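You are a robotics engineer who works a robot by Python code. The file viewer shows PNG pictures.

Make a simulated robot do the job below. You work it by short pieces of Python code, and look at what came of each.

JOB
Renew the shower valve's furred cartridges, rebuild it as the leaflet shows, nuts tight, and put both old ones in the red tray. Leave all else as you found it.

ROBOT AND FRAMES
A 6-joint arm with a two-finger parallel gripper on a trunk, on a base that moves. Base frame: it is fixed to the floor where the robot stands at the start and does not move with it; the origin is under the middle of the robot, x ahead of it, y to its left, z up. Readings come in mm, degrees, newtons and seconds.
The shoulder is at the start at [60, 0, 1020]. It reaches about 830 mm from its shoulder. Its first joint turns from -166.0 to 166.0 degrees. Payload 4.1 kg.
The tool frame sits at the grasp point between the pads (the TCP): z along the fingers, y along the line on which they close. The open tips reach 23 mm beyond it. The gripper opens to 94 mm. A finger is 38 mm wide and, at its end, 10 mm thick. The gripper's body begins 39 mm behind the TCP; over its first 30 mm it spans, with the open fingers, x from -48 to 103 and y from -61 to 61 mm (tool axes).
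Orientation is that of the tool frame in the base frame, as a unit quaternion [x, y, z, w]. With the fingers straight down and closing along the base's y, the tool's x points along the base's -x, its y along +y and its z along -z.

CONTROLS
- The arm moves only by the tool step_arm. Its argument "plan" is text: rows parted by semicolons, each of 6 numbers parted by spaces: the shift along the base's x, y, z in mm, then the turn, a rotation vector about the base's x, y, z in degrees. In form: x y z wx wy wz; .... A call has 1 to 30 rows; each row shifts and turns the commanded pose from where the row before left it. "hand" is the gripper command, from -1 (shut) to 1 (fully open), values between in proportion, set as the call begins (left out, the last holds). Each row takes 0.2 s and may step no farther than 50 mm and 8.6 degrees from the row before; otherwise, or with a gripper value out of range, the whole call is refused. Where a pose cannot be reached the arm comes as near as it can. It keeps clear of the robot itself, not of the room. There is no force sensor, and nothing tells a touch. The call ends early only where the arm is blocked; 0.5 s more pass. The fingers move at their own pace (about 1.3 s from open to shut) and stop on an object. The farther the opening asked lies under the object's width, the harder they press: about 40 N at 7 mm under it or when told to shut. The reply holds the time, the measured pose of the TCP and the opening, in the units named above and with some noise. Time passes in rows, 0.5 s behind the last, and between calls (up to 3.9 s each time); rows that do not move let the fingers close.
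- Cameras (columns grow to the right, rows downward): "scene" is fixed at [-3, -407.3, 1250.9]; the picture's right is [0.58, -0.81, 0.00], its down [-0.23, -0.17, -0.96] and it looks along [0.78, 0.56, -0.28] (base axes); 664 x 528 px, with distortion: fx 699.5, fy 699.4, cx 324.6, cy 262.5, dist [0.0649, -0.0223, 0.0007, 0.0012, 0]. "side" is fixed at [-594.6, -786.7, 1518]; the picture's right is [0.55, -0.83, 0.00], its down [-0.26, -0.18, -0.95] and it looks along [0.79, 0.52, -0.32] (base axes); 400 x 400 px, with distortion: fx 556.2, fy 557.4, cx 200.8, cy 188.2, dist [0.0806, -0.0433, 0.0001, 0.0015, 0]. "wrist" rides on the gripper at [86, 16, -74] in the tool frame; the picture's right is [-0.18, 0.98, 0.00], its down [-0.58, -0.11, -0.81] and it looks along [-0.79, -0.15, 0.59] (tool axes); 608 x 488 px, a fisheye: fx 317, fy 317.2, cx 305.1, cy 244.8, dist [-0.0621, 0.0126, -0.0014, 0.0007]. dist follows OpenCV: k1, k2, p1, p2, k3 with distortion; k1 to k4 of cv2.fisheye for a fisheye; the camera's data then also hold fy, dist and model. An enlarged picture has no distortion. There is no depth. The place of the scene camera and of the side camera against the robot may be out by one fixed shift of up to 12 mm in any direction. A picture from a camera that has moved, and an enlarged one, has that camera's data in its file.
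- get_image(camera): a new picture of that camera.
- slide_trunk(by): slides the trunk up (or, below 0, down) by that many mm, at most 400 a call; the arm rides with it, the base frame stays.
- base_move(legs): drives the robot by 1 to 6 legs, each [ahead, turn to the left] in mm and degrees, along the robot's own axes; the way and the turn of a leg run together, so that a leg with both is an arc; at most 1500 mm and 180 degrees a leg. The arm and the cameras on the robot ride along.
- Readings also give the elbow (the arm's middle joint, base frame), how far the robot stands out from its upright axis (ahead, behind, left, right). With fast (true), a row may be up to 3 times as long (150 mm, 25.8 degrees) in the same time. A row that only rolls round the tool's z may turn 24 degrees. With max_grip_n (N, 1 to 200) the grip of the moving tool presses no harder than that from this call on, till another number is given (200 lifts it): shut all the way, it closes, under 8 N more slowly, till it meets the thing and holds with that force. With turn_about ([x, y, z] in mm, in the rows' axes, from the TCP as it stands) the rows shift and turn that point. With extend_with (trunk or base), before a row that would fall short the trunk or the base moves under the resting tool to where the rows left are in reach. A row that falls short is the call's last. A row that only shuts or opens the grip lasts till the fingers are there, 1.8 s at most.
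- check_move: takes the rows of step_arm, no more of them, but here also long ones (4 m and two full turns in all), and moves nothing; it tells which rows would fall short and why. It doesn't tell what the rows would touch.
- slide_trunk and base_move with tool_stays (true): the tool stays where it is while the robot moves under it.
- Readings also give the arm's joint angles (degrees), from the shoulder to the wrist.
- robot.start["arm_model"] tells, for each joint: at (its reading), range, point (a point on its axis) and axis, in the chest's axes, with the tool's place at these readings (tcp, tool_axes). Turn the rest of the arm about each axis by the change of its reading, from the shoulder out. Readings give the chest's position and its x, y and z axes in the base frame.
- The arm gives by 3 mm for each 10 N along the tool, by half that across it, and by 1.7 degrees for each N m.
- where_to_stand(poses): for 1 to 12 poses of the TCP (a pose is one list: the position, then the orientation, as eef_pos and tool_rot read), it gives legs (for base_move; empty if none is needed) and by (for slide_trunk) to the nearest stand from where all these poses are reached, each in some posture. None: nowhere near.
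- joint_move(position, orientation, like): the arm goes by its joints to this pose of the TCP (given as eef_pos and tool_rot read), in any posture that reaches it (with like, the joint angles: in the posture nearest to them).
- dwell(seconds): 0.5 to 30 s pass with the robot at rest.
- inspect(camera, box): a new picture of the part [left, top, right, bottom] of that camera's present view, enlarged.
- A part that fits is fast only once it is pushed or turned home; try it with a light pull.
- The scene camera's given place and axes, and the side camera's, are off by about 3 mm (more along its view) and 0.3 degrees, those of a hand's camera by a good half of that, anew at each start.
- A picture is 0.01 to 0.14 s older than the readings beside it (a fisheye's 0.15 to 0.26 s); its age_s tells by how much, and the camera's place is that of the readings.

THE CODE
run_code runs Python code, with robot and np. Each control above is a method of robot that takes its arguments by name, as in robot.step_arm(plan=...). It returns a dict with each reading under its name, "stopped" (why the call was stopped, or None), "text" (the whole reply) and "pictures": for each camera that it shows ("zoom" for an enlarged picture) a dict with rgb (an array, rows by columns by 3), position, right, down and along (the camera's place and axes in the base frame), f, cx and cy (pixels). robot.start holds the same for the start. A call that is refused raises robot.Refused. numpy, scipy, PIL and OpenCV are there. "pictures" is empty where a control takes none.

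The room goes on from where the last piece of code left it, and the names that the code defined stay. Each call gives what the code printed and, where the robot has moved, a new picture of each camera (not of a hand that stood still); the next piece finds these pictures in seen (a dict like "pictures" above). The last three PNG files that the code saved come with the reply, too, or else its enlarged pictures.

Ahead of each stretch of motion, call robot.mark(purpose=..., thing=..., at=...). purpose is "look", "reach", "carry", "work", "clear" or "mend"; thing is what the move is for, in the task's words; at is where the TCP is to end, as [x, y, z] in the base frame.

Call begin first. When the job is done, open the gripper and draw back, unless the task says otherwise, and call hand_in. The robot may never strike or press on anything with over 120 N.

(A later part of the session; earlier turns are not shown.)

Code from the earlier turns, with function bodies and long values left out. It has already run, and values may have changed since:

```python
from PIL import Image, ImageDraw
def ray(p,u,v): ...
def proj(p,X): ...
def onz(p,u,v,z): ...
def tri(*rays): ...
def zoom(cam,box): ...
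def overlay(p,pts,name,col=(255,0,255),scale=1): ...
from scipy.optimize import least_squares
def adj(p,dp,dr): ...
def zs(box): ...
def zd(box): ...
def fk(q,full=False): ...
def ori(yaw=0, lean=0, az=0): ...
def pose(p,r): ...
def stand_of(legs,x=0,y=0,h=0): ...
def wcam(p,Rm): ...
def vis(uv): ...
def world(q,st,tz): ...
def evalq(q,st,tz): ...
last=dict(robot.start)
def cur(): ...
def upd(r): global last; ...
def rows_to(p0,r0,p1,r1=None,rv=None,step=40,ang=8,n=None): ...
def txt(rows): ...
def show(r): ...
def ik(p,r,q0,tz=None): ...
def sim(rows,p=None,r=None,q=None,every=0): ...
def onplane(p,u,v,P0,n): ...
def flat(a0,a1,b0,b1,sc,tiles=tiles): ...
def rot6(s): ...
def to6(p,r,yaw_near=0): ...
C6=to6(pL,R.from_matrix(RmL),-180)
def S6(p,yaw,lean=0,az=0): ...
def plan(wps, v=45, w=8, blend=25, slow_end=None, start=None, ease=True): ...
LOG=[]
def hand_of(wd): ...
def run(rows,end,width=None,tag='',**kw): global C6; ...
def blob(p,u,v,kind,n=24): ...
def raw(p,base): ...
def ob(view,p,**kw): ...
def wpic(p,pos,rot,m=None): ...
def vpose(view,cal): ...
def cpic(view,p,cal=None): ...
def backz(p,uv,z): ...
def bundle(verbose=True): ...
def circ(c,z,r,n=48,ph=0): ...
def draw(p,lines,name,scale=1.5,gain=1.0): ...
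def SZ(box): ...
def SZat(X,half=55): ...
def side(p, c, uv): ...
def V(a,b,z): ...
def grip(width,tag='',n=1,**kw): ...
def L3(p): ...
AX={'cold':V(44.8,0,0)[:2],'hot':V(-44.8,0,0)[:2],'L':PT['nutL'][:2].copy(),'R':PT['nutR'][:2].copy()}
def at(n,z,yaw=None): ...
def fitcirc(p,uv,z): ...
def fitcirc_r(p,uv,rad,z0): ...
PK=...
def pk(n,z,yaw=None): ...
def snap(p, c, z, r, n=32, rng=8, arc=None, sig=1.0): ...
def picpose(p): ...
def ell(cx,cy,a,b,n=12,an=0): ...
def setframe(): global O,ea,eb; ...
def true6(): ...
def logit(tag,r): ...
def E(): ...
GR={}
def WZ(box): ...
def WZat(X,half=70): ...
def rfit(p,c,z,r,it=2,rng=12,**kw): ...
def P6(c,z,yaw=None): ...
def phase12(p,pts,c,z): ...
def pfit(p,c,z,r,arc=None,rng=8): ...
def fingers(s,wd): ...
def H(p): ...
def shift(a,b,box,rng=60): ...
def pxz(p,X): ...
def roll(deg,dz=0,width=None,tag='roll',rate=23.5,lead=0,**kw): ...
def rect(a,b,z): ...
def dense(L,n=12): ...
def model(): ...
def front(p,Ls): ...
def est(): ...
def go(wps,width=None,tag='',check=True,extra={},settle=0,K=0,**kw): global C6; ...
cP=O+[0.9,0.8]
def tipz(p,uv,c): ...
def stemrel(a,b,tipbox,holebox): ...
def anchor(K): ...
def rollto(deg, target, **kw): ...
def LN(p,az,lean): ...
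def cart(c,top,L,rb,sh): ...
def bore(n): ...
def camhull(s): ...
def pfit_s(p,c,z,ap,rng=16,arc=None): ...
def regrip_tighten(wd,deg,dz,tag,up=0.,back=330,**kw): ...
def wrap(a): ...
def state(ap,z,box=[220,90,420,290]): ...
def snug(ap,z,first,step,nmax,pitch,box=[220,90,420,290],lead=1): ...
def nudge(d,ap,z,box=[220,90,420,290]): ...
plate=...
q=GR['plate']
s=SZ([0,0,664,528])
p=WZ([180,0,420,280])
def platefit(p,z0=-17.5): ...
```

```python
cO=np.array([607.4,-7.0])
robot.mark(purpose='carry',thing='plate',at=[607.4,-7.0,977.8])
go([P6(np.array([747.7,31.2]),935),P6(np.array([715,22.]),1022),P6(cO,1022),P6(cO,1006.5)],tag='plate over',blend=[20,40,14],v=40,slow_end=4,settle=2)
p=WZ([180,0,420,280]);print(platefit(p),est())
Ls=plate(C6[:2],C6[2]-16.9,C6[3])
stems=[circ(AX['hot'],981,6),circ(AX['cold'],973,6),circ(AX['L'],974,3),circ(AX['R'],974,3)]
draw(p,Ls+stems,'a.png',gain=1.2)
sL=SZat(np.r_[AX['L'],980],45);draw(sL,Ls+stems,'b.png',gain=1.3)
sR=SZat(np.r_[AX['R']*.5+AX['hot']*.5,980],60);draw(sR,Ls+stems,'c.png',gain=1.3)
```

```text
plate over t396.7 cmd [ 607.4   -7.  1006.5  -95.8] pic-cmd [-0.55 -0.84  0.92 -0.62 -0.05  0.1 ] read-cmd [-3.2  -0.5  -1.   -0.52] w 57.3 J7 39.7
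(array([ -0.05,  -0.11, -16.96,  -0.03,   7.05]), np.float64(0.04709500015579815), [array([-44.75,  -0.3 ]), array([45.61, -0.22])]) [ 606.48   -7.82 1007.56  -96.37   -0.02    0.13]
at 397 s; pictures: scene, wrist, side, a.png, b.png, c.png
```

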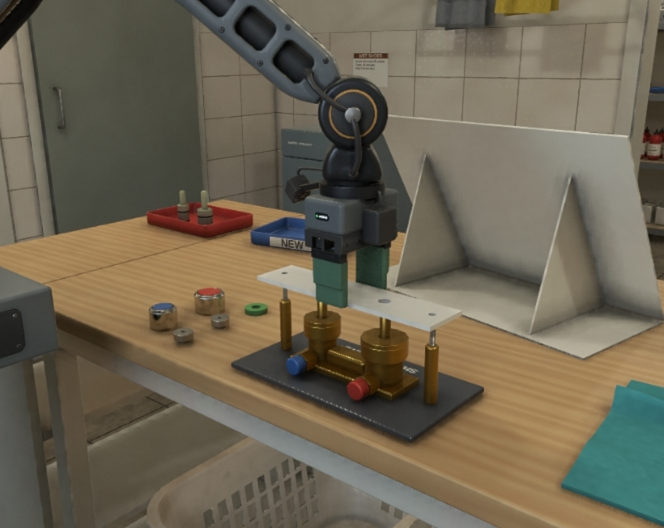

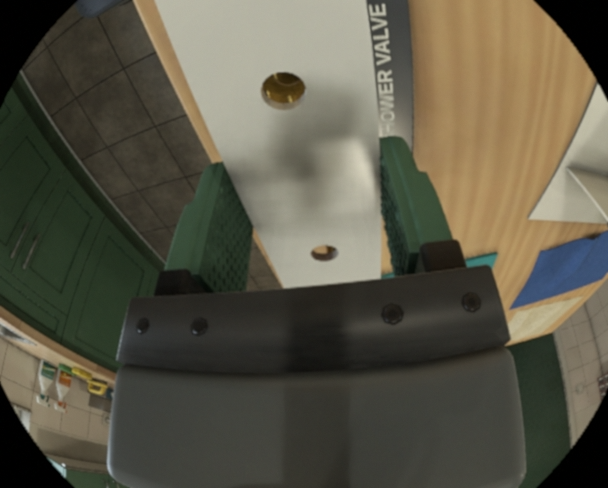

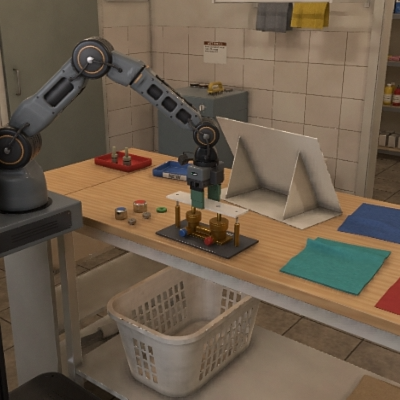

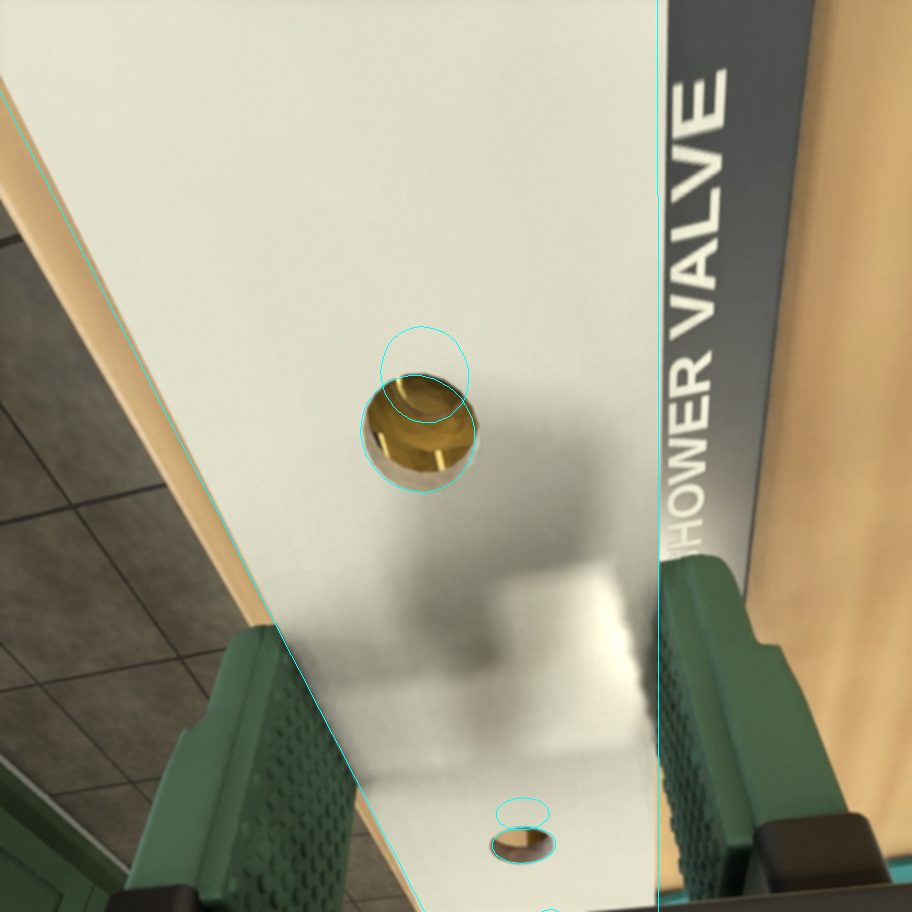

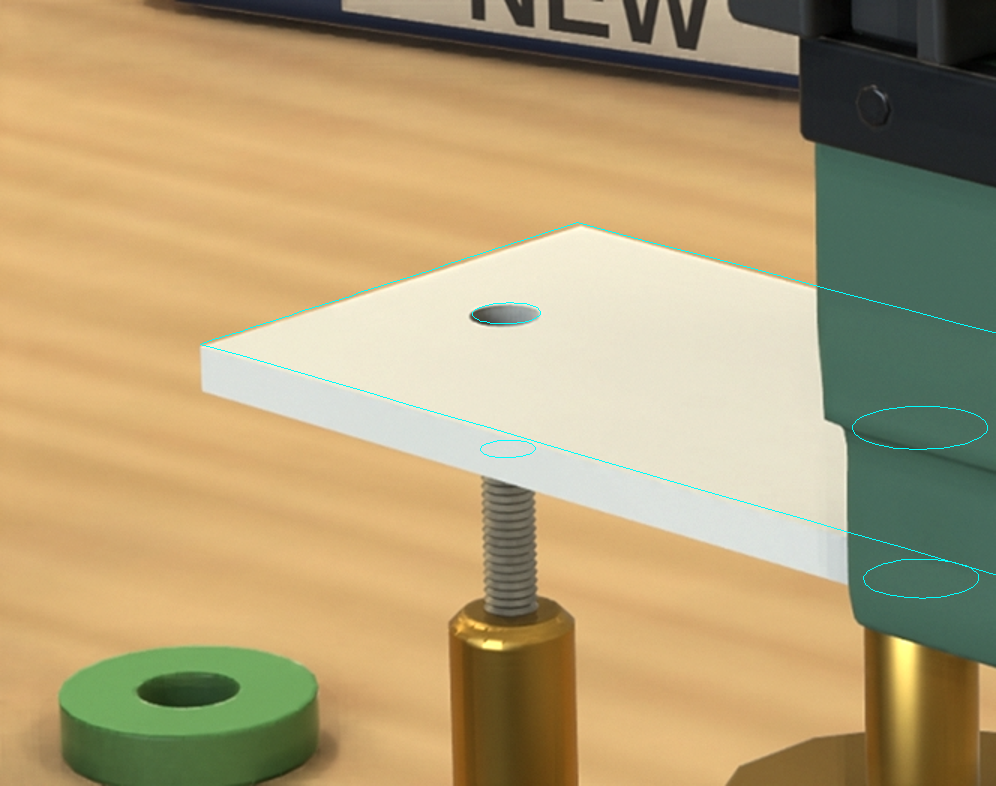

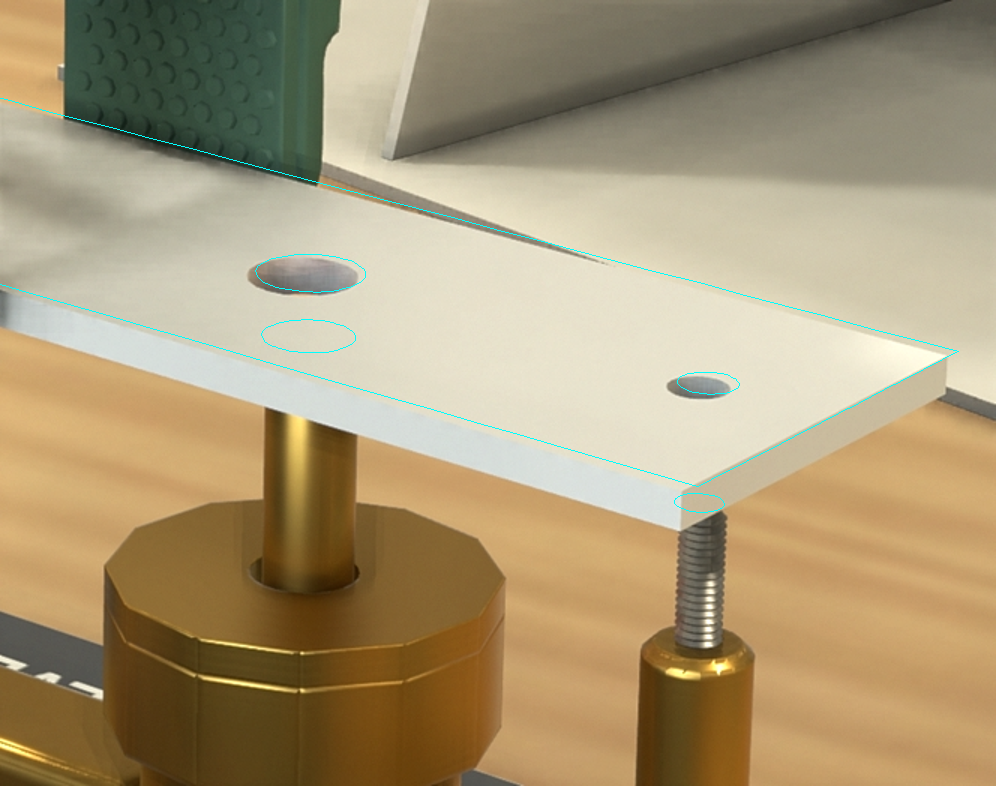

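```python
anch=np.array([-0.8,0.15,0.9])  # real hand - cmd
C6[:3]+=anch
cO=np.array([607.4,-6.85])
go([P6(cO,1004.5,-95.3)],tag='plate near',v=8,slow_end=3,settle=2)
def plook():
    p=WZ([230,40,340,150]);e=est();print('est',e)
    Ls=plate(C6[:2],C6[2]-16.9,e[3])
    draw(p,Ls+stems,'a.png',gain=1.2)
    sL=SZat(np.r_[AX['L'],975],45);draw(sL,Ls+stems,'b.png',gain=1.3)
    sR=SZat(np.r_[AX['R']*.5+AX['hot']*.5,975],60);draw(sR,Ls+stems,'c.png',gain=1.3)
    return p,sL,sR
p,sL,sR=plook()
```

```text
plate near t397.4 cmd [ 607.4    -6.85 1004.5   -95.3 ] pic-cmd [ 0.02 -0.02 -1.22 -0.59  0.03  0.03] read-cmd [-1.8   0.65 -2.1  -0.54] w 57.3 J7 39.3
est [ 607.46   -6.69 1003.94  -95.86    0.06    0.05]
at 397 s; pictures: scene, wrist, side, a.png, b.png, c.png
```

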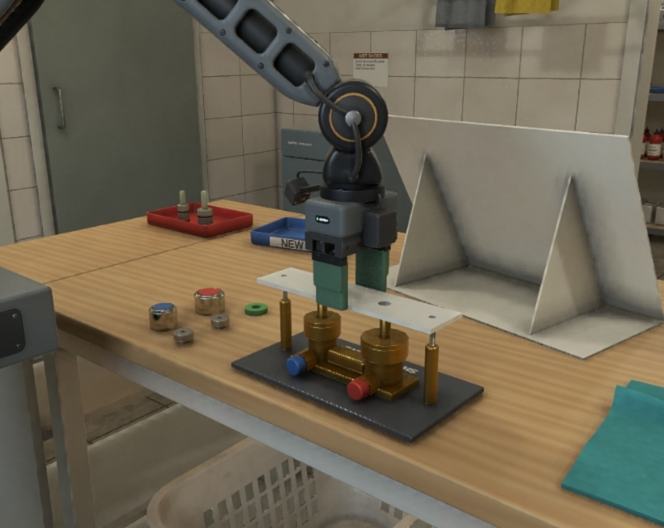

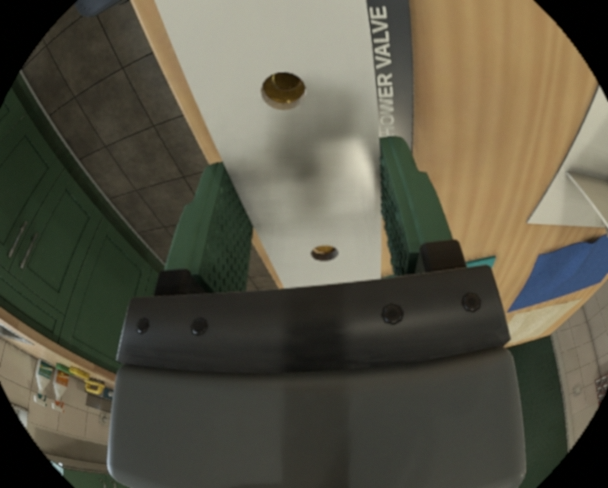

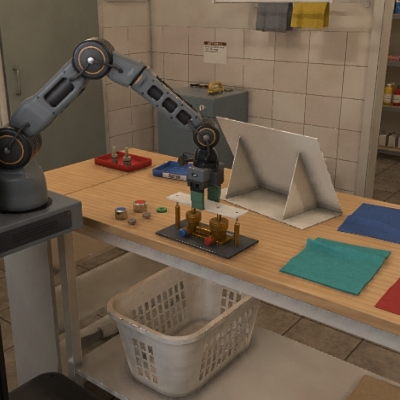

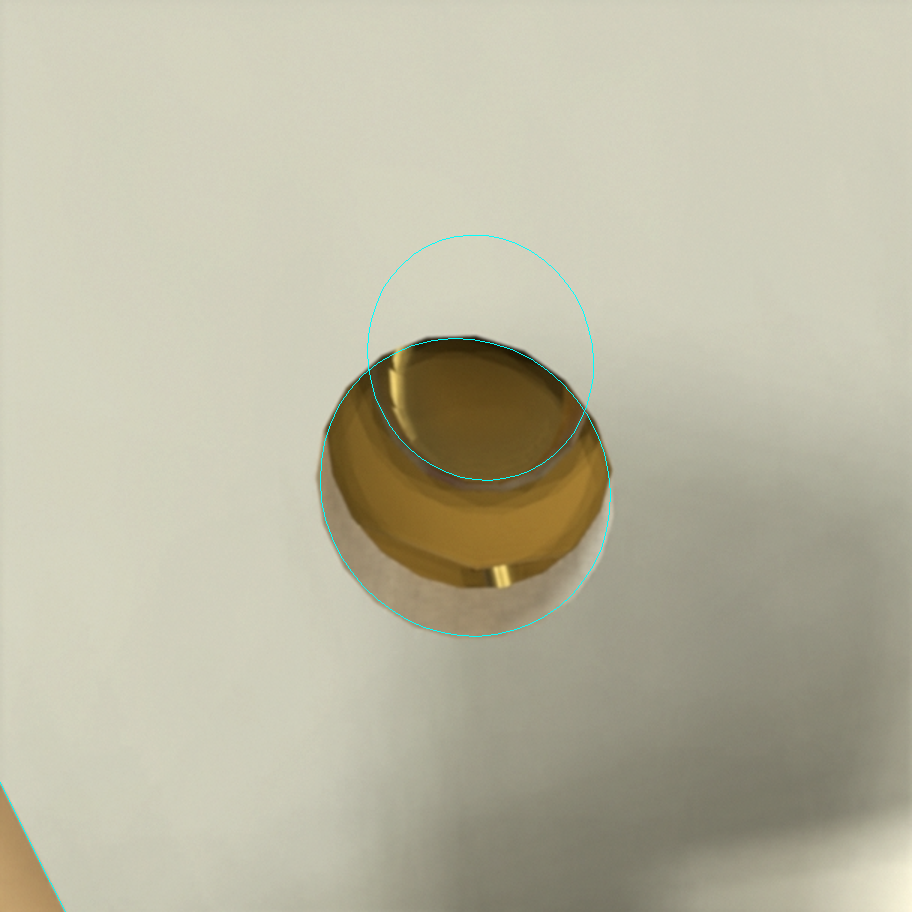

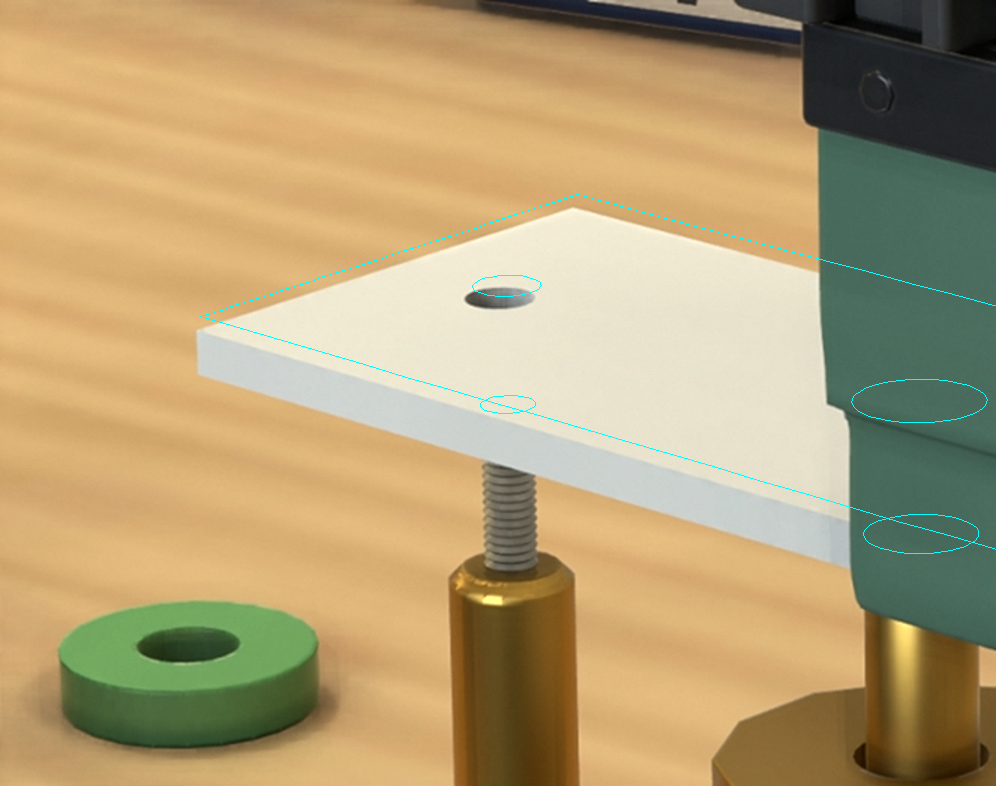

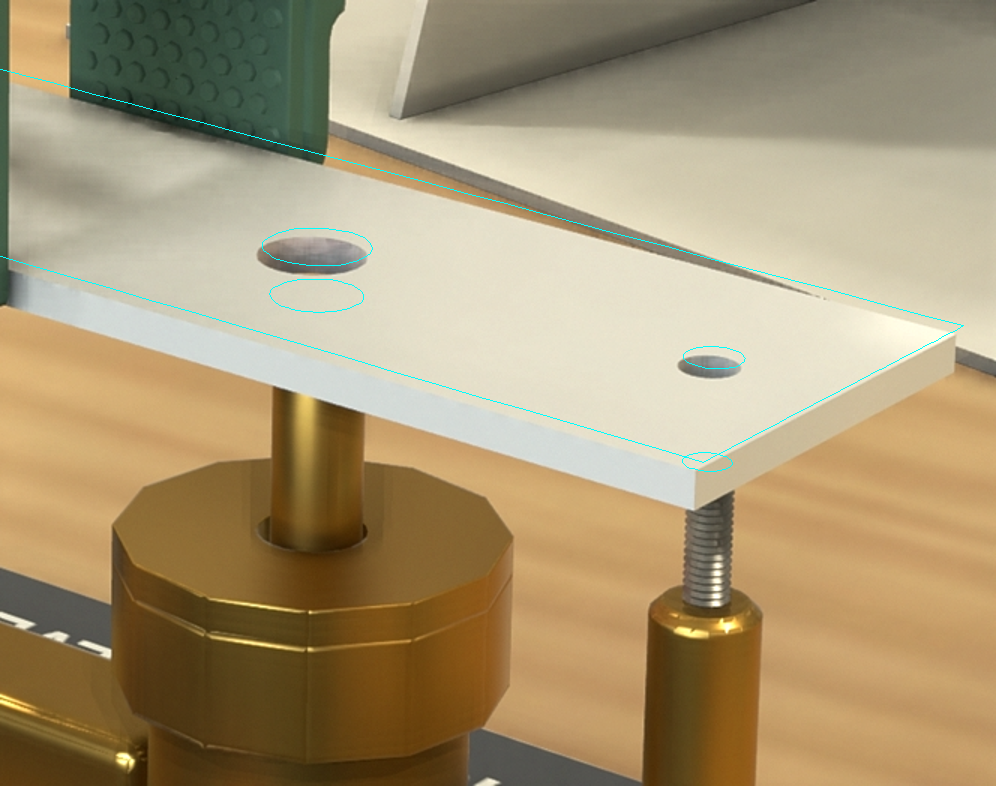

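```python
C6[:3]+=[-0.1,0.6,-1.0]
go([P6(cO,1002.3,-95.3),P6(cO,991.5,-95.3)],tag='plate in',v=5,blend=1,slow_end=3,settle=2)
p,sL,sR=plook();print(platefit(WZ([180,0,420,280]))[:2])
```

```text
plate in t398.5 cmd [607.4   -6.85 991.5  -95.3 ] pic-cmd [ 0.3   0.11  0.95 -0.56  0.06  0.08] read-cmd [-2.4  -1.35 -0.8  -0.54] w 57.3 J7 39.3
est [607.3   -7.62 992.67 -95.85   0.07   0.08]
(array([ -0.08,  -0.12, -16.92,  -0.05,   7.03]), np.float64(0.03557698918197394))
at 399 s; pictures: scene, wrist, side, a.png, b.png, c.png
```

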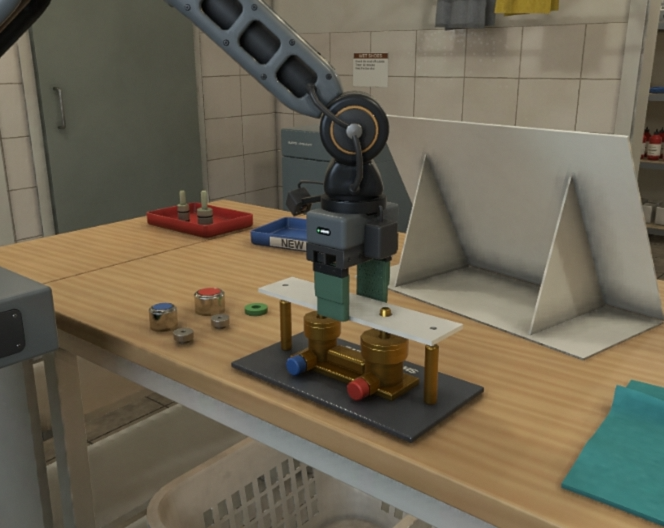

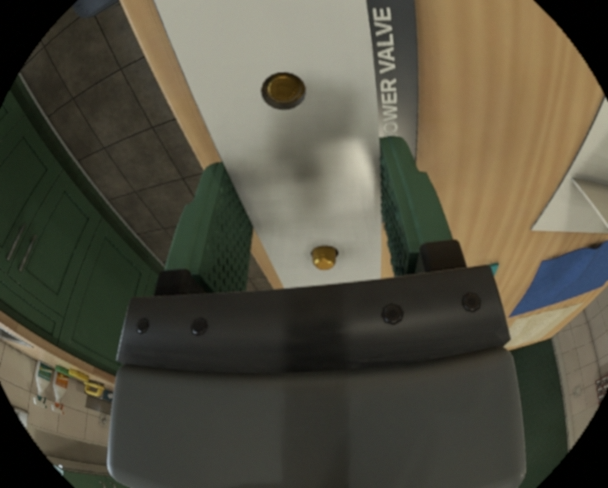

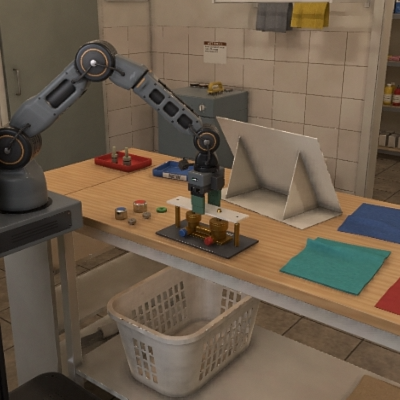

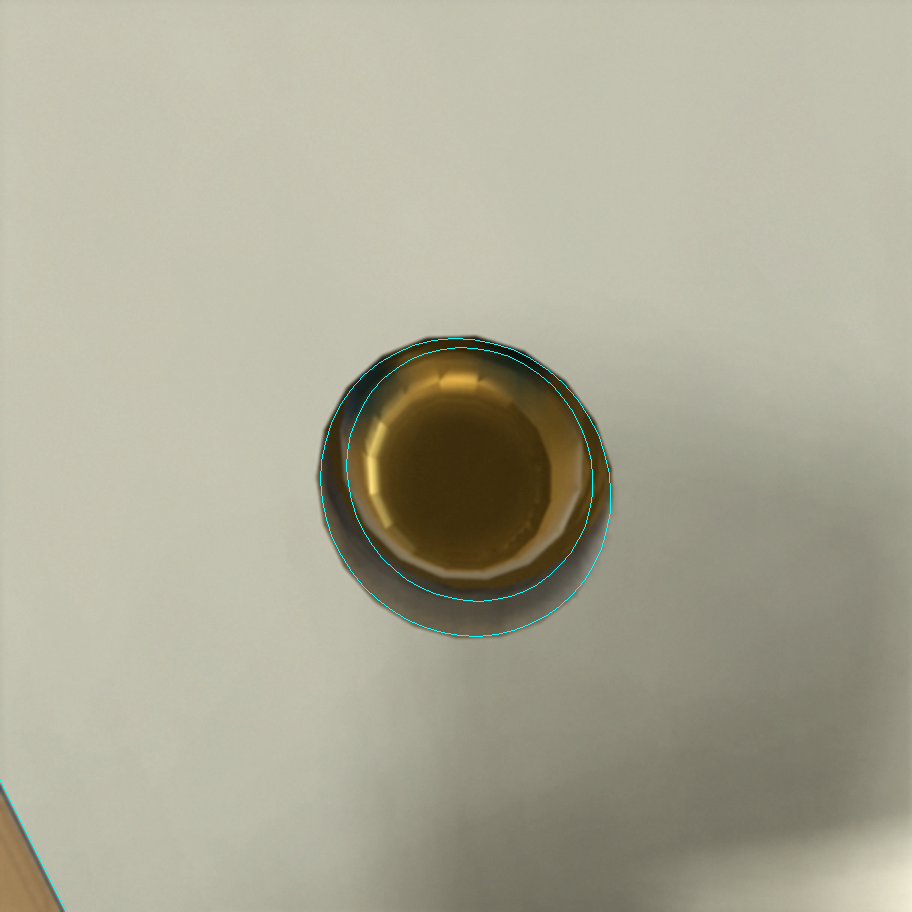

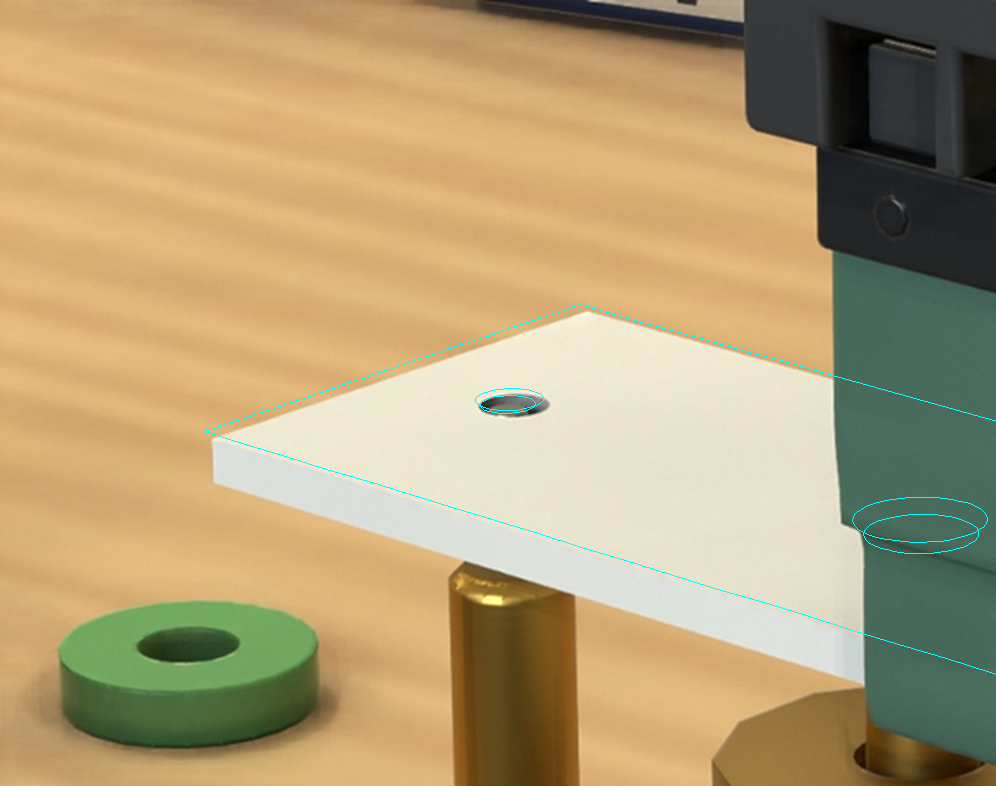

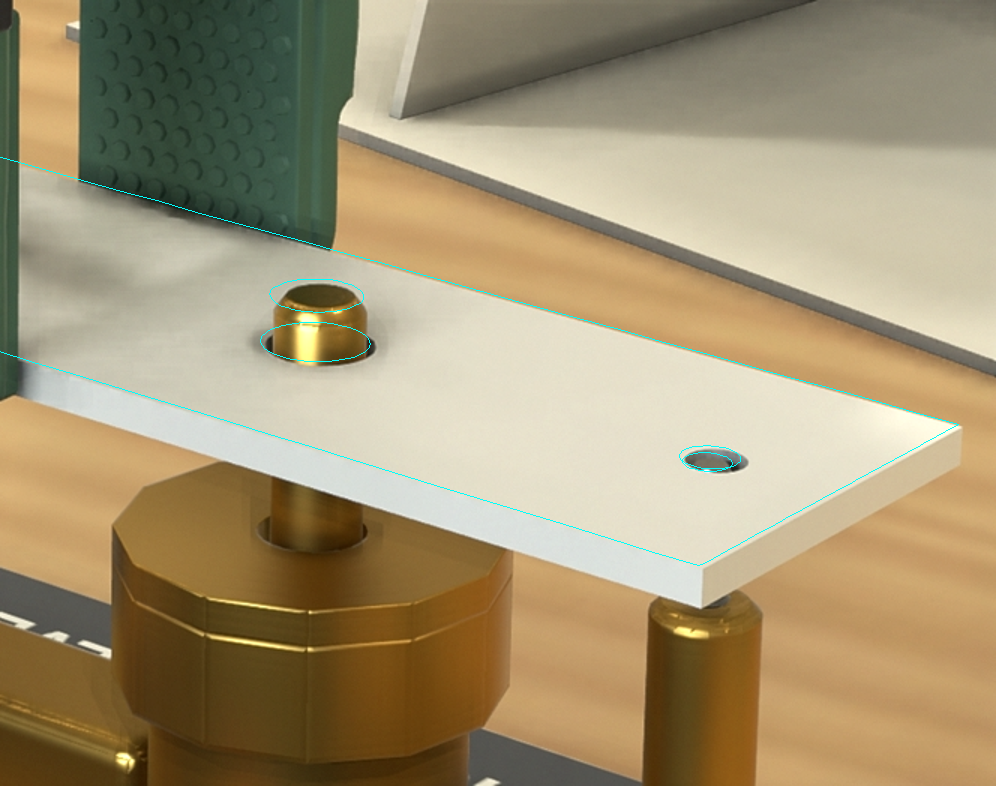

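```python
go([P6(cO+[0,0.3],976.0,-95.3)],tag='plate seat',v=7,slow_end=3,settle=1)
Ls=plate(cO,960.9,-95.85)
print(est(),platefit(WZ([180,0,420,280]))[:2])
s=SZat(np.r_[cO,950],110);draw(s,Ls+stems,'c.png',gain=1.3)
print(PK['tL'])
```

```text
plate seat t399.4 cmd [607.4   -6.55 976.   -95.3 ] pic-cmd [-0.03 -0.26  2.29 -0.57  0.08  0.02] read-cmd [-1.1   0.05  0.4  -0.54] w 57.3 J7 39.3
[607.78  -6.8  978.44 -95.85   0.08   0.05] (array([ -0.09,  -0.18, -16.81,  -0.1 ,   7.11]), np.float64(0.05973398493883009))
[576.61 235.06]
at 399 s; pictures: scene, wrist, side, c.png
```

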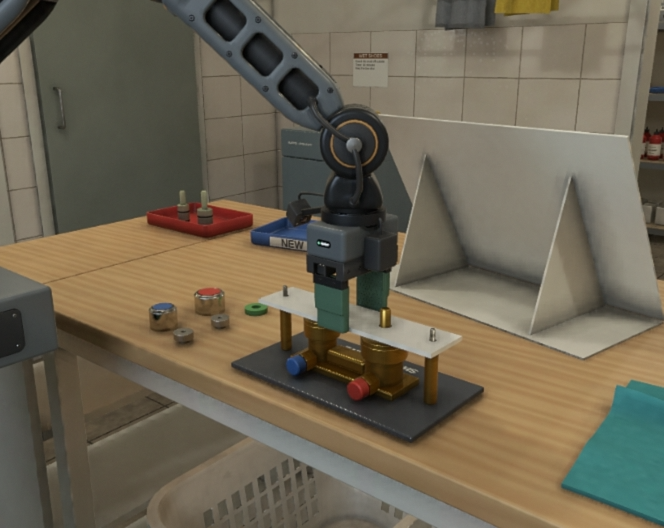

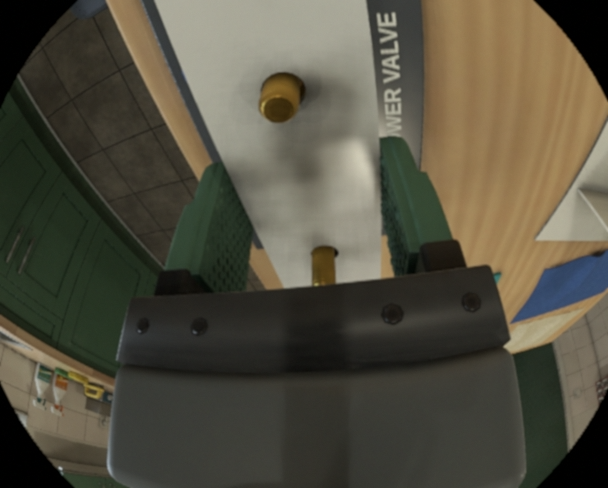

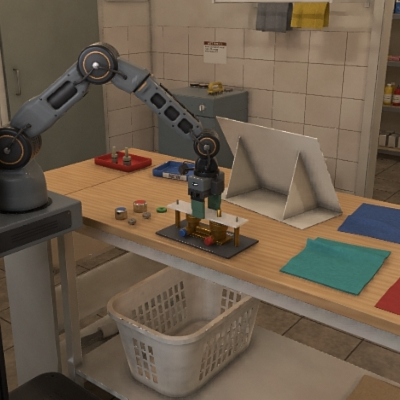

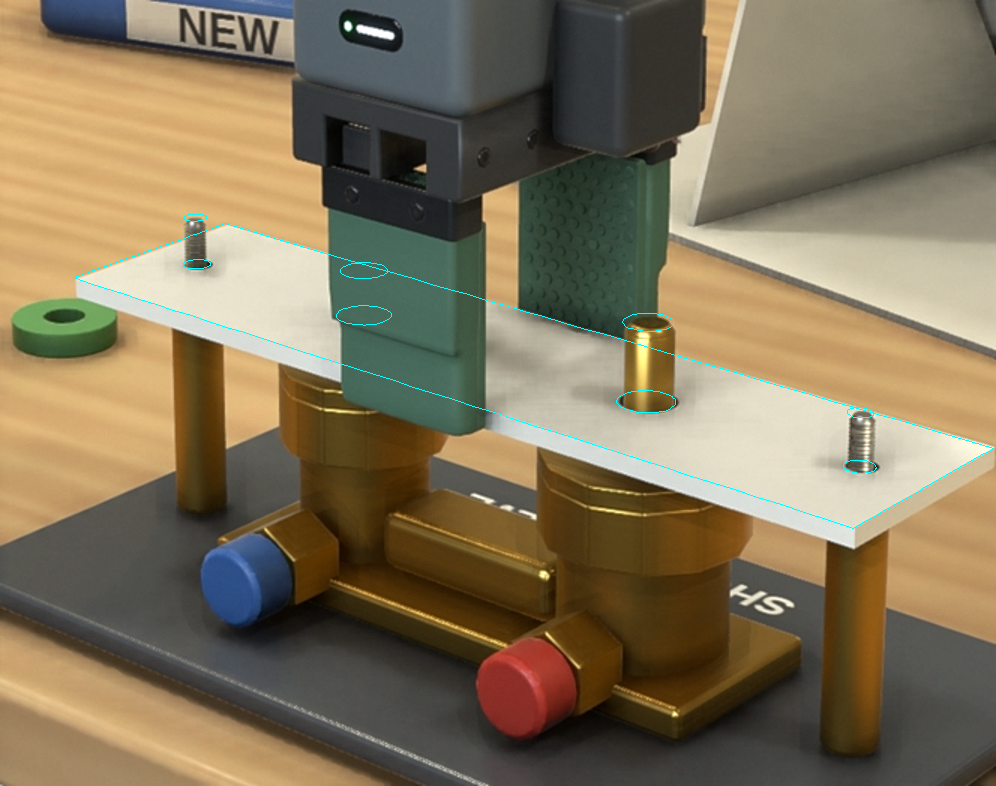

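```python
for l in LOG:
    if 60<l['t']<160 or l['t']>335: print(l['tag'],l['t'],np.round(l['cmd'][:4],1),np.round(l['cam'][:4]-l['cmd'][:4],1),l['w'],l['J'][-1])
s=SZat(np.r_[(PK['tL']+PK['tR'])/2,890],55)
draw(s,[circ(PK['tL'],895.6,12.94,12,5.4+15),circ(PK['tR'],895.6,12.94)],'a.png',gain=1.3)
for k in('tLP','tRP'):
    print(k,pfit_s(H(GR[k]),(0,0),-11.4,12.5))
```

```text
down 60.3 [ 617.6   97.2  986.3 -201. ] [-1.7 -0.5 -0.7  0.2] 39.8 152.5
shut 61.2 [ 617.6   97.2  986.3 -201. ] [-0.7 -1.1 -0.7 -0.4] 23.7 153.0
roll 64.6 [617.6  97.2 987.8 116. ] [ 2.2 -0.2 -0.4 -0. ] 23.4 -163.5
open 65.3 [617.6  97.2 987.8 116. ] [ 0.2 -0.8  0.1 -0. ] 34.2 -163.6
back 68.9 [ 617.6   97.2  987.2 -214. ] [ 0.2 -0.7 -0.3 -0.4] 34.2 166.5
shut 69.9 [ 617.6   97.2  987.2 -214. ] [ 0.3 -0.4 -0.4 -0.4] 24.2 166.5
roll 73.5 [617.6  97.2 990.2 116. ] [-0.9 -1.1 -1.  -0. ] 24.2 -164.0
open 74.3 [617.6  97.2 990.2 116. ] [-1.6 -1.1  0.5  0. ] 34.4 -164.0
back 78.0 [ 617.6   97.2  988.  -214. ] [-1.5  0.4 -0.4 -0.5] 34.4 167.0
shut 78.7 [ 617.6   97.2  988.  -214. ] [-0.4 -0.3  0.3  0. ] 24.6 166.5
roll 82.2 [617.6  97.2 991.4 116. ] [ 0.8  0.7 -3.6 -0.2] 24.6 -163.6
open 82.9 [617.6  97.2 991.4 116. ] [ 0.5 -1.9 -1.3 -0.1] 33.6 -163.8
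back 86.5 [ 617.6   97.2  988.9 -214. ] [-0.3 -1.1 -2.5 -0.5] 33.6 166.5
shut 87.5 [ 617.6   97.2  988.9 -214. ] [-0.4 -0.9 -2.5 -0.4] 23.0 166.5
roll 91.1 [617.6  97.2 992.3 116. ] [-0.1 -0.9 -2.1 -0. ] 23.0 -163.7
open 91.8 [617.6  97.2 992.3 116. ] [-0.7 -0.1 -0.4 -0. ] 34.0 -163.7
back 95.3 [ 617.6   97.2  989.8 -214. ] [ 0.8 -0.9 -2.5 -0.3] 34.0 166.2
shut 96.1 [ 617.6   97.2  989.8 -214. ] [ 0.7 -0.9 -2.5 -0.3] 24.2 166.1
roll 99.6 [617.6  97.2 993.2 116. ] [ 0.5 -0.5 -2.3 -0.2] 24.2 -163.9
lift 101.1 [ 617.6   97.2 1012.   116. ] [-0.1  0.2 -0.4 -0.2] 24.2 -163.7
park 107.3 [576.6 235.1 905.4 -95.8] [ 1.1  0.5  0.7 -0.1] 24.2 60.8
open 108.3 [576.6 235.1 905.4 -95.8] [ 0.2  0.4 -1.5 -0.2] 37.6 60.8
pre R 112.9 [ 596.  -111.4 1008.  -231. ] [ 0.5  0.6  0.4 -0.4] 37.6 168.4
down 113.9 [ 595.6 -111.   986.5 -231. ] [-0.8  0.2 -1.1 -0.2] 37.6 168.2
stroke 0 118.1 [ 595.6 -111.   987.4   99. ] [-0.   0.7 -0.9 -0.1] 24.7 -162.4
back 122.1 [ 595.6 -111.   987.4 -231. ] [-0.1 -0.5 -0.5 -0.5] 33.4 168.3
stroke 1 126.3 [ 595.6 -111.   988.3   99. ] [1.  0.4 0.6 0. ] 23.2 -162.4
back 130.5 [ 595.6 -111.   988.3 -231. ] [-1.8 -0.9  0.3 -0.5] 34.1 168.3
stroke 2 134.9 [ 595.6 -111.   989.3   99. ] [ 0.6 -2.3 -1.1 -0. ] 22.9 -162.3
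back 138.8 [ 595.6 -111.   989.3 -231. ] [-0.8 -0.  -0.3 -0.4] 34.2 167.9
stroke 3 143.0 [ 595.6 -111.   993.3   99. ] [-0.1 -0.2  0.9 -0.3] 24.7 -162.2
lift 144.1 [ 595.6 -111.  1016.    99. ] [-0.7 -0.4 -0.7 -0.3] 24.7 -161.9
park 150.1 [639.3 228.6 908.6 -95.8] [-0.2  0.1  0.7 -0.1] 24.7 65.3
open 150.9 [639.3 228.6 908.6 -95.8] [ 0.1  1.  -4.  -0.1] 38.4 65.2
up 152.0 [639.1 227.2 979.3 -95.8] [ 0.6  1.2 -2.6 -0.1] 38.4 65.0
pre plate 153.9 [ 606.8   -7.3 1005.   -95.8] [-1.7  0.6 -2.8 -0. ] 73.5 39.0
down 154.9 [607.7  -6.5 978.7 -95.8] [-0.7  0.  -2.5 -0.1] 73.5 39.3
shut 156.2 [607.7  -6.5 978.7 -95.8] [-0.8 -0.1 -2.1 -0.1] 56.9 39.2
lift 158.2 [ 607.7   -6.5 1018.   -95.8] [-0.4  0.6 -0.6 -0. ] 56.9 39.3
tighten 2 336.4 [ 603.   -52.2  953.9 -225. ] [-0.8 -0.1 -0.1 -0.3] 50.1 165.7
back 339.9 [603.  -52.2 953.9  15. ] [-0.3 -1.  -0.8 -0.3] 58.1 -74.3
snug 342.0 [603.  -52.2 953.5 -65. ] [-1.   0.6 -0.1 -0.4] 50.0 5.6
snug 342.7 [603.  -52.2 953.5 -85. ] [-1.2  1.3 -0.1  0.1] 50.0 25.3
snug 343.5 [ 603.   -52.2  953.4 -105. ] [-0.1  1.8 -0.1  1.6] 49.9 43.8
nudge 344.1 [ 603.   -52.2  953.4 -112. ] [ 0.2  1.9 -1.1  1.4] 51.0 51.0
nudge 345.1 [ 603.   -52.2  953.4 -119. ] [ 0.4  0.8 -0.3  0.7] 51.4 58.7
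open 346.3 [ 603.   -52.2  953.4 -119. ] [ 1.   1.   0.  -0.5] 58.2 59.8
pre capC 349.7 [575.8 179.1 948.  -95.8] [-0.5 -0.1 -1.  -0.6] 58.2 52.8
down 350.8 [575.8 177.8 906.8 -94.5] [ 0.2  1.4 -1.2 -0.4] 53.9 51.4
shut 352.1 [575.8 177.8 906.8 -94.5] [ 0.4  1.4 -1.2 -0.4] 42.4 51.6
over cold 358.0 [ 612.1   37.7 1006.   112. ] [-0.2 -0.7 -1.1 -0.4] 42.4 -165.0
onto thread 359.5 [612.3  37.2 956.5 112. ] [-1.7 -0.6  0.8 -0.4] 42.4 -164.9
tighten 0 363.1 [ 612.3   37.2  955.1 -218. ] [-1.  -2.3  0.3 -0.5] 42.4 165.3
back 367.1 [612.3  37.2 956.1 112. ] [-1.6  0.1  0.9 -0.3] 50.2 -165.2
tighten 1 371.3 [ 612.3   37.2  954.8 -218. ] [-2.   0.5  1.1 -0.5] 43.4 165.1
back 375.4 [612.3  37.2 954.8 112. ] [-0.5 -0.6 -1.1 -0.2] 50.3 -165.0
tighten 2 379.7 [ 612.3   37.2  953.4 -218. ] [-1.3 -1.  -0.6 -0.5] 42.2 165.2
back 383.1 [612.3  37.2 953.4  22. ] [-2.2  0.8  0.3 -0.3] 49.8 -75.0
snug 385.2 [612.3  37.2 953.  -78. ] [-1.5  0.3  1.4 -0.1] 42.1 25.2
snug 386.0 [612.3  37.2 952.9 -92. ] [-1.1  0.9  0.   1. ] 42.1 38.2
snug 386.7 [ 612.3   37.2  952.8 -106. ] [1.  1.3 2.3 1.1] 43.2 52.1
nudge 387.2 [ 612.3   37.2  952.8 -112. ] [0.2 1.3 0.2 0.5] 43.5 58.7
open 387.9 [ 612.3   37.2  952.8 -112. ] [ 0.2  1.2 -1.2 -0.3] 52.5 59.2
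up 389.0 [ 613.6   37.1 1017.3 -111.8] [-0.2  0.6 -1.5 -0.5] 52.5 59.4
pre plate 391.3 [746.7  33.5 940.  -95.8] [-0.9  1.8 -1.  -0.6] 74.2 54.1
plate dn 392.5 [747.7  31.2 904.3 -95.8] [ 0.5  0.4 -0.4 -0.5] 74.2 54.0
plate grip 393.8 [747.7  31.2 904.3 -95.8] [ 0.4  0.4 -0.5 -0.5] 57.3 54.0
plate over 396.7 [ 607.4   -7.  1006.5  -95.8] [-0.5 -0.8  0.9 -0.6] 57.3 39.7
plate near 397.4 [ 607.4   -6.8 1004.5  -95.3] [ 0.  -0.  -1.2 -0.6] 57.3 39.3
plate in 398.5 [607.4  -6.8 991.5 -95.3] [ 0.3  0.1  0.9 -0.6] 57.3 39.3
plate seat 399.4 [607.4  -6.6 976.  -95.3] [-0.  -0.3  2.3 -0.6] 57.3 39.3
tLP (array([-5.63,  1.14, -4.06]), np.float64(7.54947819994581), np.float64(0.39024431642693447))
tRP (array([  2.48,  -0.91, -14.25]), np.float64(23.591530038363917), np.float64(0.03310381443966115))
at 399 s; pictures: a.png
```

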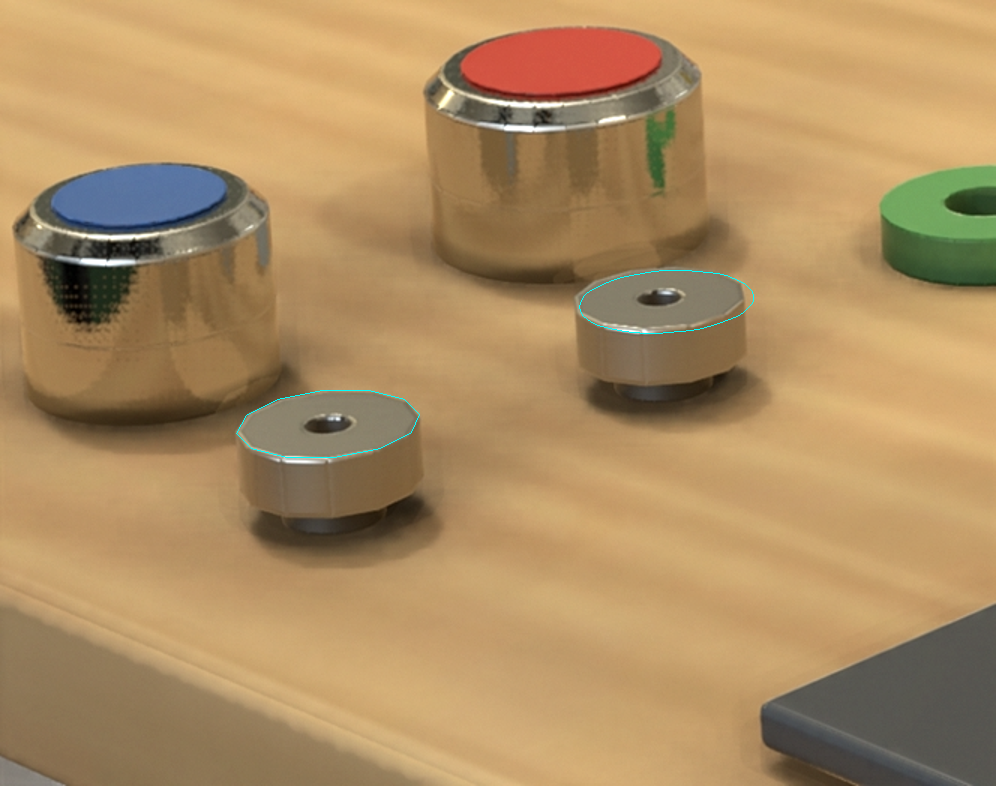

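```python
robot.mark(purpose='clear',thing='plate',at=[607.4,-6.8,1012])
run([np.array([0,0,1.0,0,0,0]),np.zeros(6)],C6+[0,0,1,0,0,0],72,'open')
go([P6(cO,1012,-95.3)],tag='up',slow_end=60)
anchor(.7)
robot.mark(purpose='reach',thing='thumb nut',at=[576.6,235.1,906.5])
go([P6(np.array([600,100.]),1022,-50),pk('tL',1000,-5),pk('tL',932,5.7)],width=38,tag='pre tL',w=8.4,blend=[30,45],slow_end=6,settle=2)
p=WZat(np.r_[PK['tL'],895.6],55);print(est())
X,ph,rs=pfit_s(p,PK['tL'],895.6,12.5);print(X,ph,rs, pfit(p,PK['tL'],895.6,12.8))
draw(p,[circ(X,X[2],12.94,12,ph+15)]+fingers(C6,last['grip_width']),'a.png',gain=1.3)
```

```text
open t400.3 cmd [607.4   -6.55 977.   -95.3 ] pic-cmd [ 0.28 -1.17 -0.53 -0.51  0.02  0.  ] read-cmd [-1.6  -0.85 -1.6  -0.54] w 72.4 J7 39.3
up t401.4 cmd [ 607.4    -6.85 1012.    -95.3 ] pic-cmd [-0.14 -1.42 -0.56 -0.54 -0.03 -0.02] read-cmd [-1.1  -0.95 -0.5  -0.54] w 72.4 J7 39.3
pre tL t405.0 cmd [576.61 235.06 932.     5.7 ] pic-cmd [-0.42  1.81 -0.83 -0.37 -0.22  0.17] read-cmd [-1.11  0.54 -2.2  -0.31] w 37.9 J7 -39.8
[576.79 236.08 931.58   5.36  -0.23   0.14]
[574.95 234.91 897.95] 1.425472671520829 0.04468163649302337 (array([576.81, 234.76,   1.53,  12.76]), np.float64(0.038098542370758715))
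at 405 s; pictures: scene, wrist, side, a.png
```

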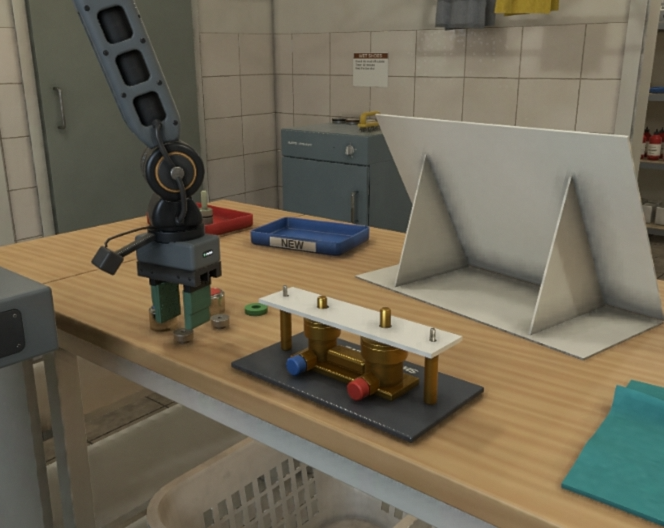

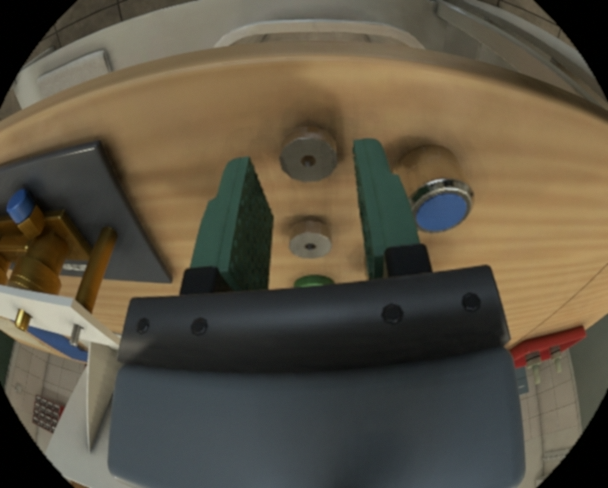

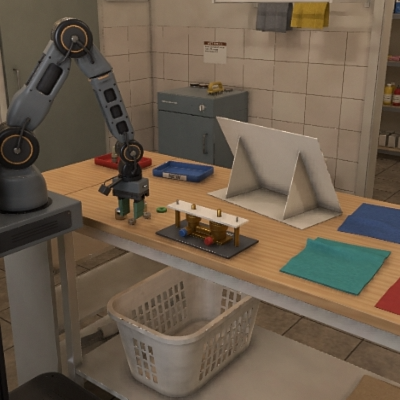

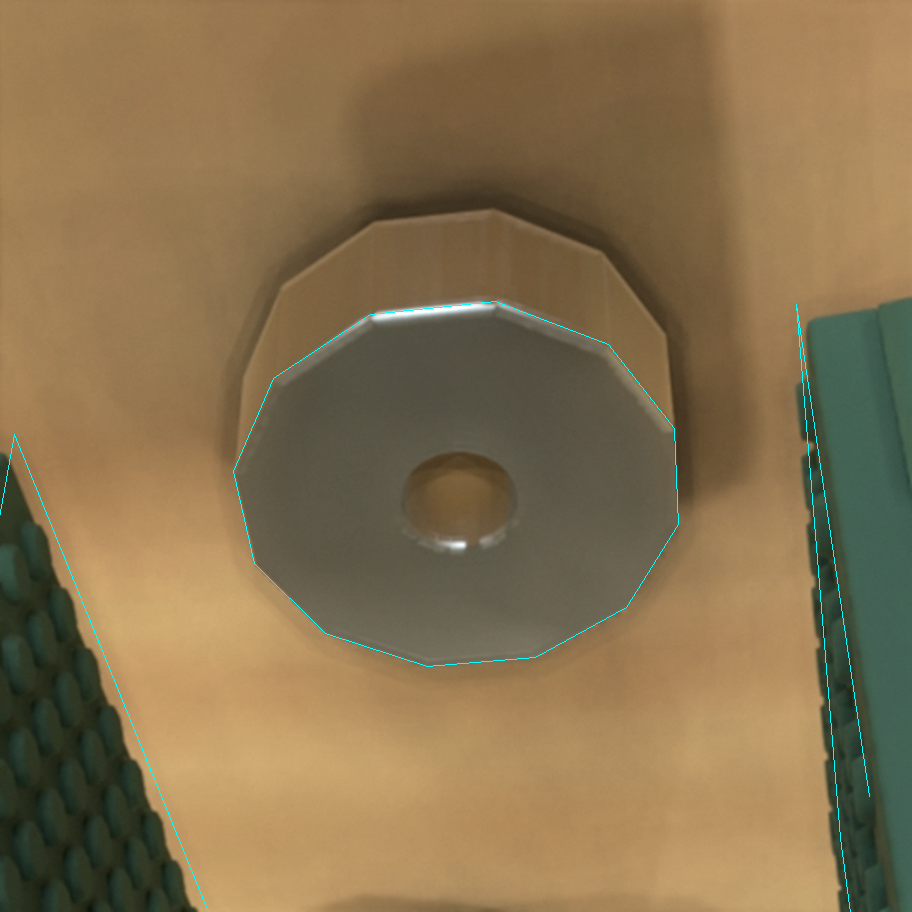

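```python
s=SZat(np.r_[PK['tL'],905],45)
draw(s,[circ(PK['tL'],895.6,12.94,12,1.5+15)]+fingers(np.r_[C6[:3],5.36,0,0],last['grip_width']),'a.png',gain=1.3)
p2=WZat(np.r_[PK['tR'],895.6],40)
x,rs=pfit(p2,PK['tR']+[0,.5],896.2,12.9,rng=14);x,rs=pfit(p2,x,896.2,12.9);print(x,rs)
draw(p2,[circ(x,896.2,x[3]/.966,12,x[2]+15)],'b.png',gain=1.3)
print(pfit(cpic('s',s) if False else s,PK['tL'],895.6,12.9))
```

```text
[640.16 230.27  18.09  12.55] 0.055572042419528955
(array([576.39, 234.54,   0.91,  12.18]), np.float64(0.17062115493099927))
at 405 s; pictures: a.png, b.png
```

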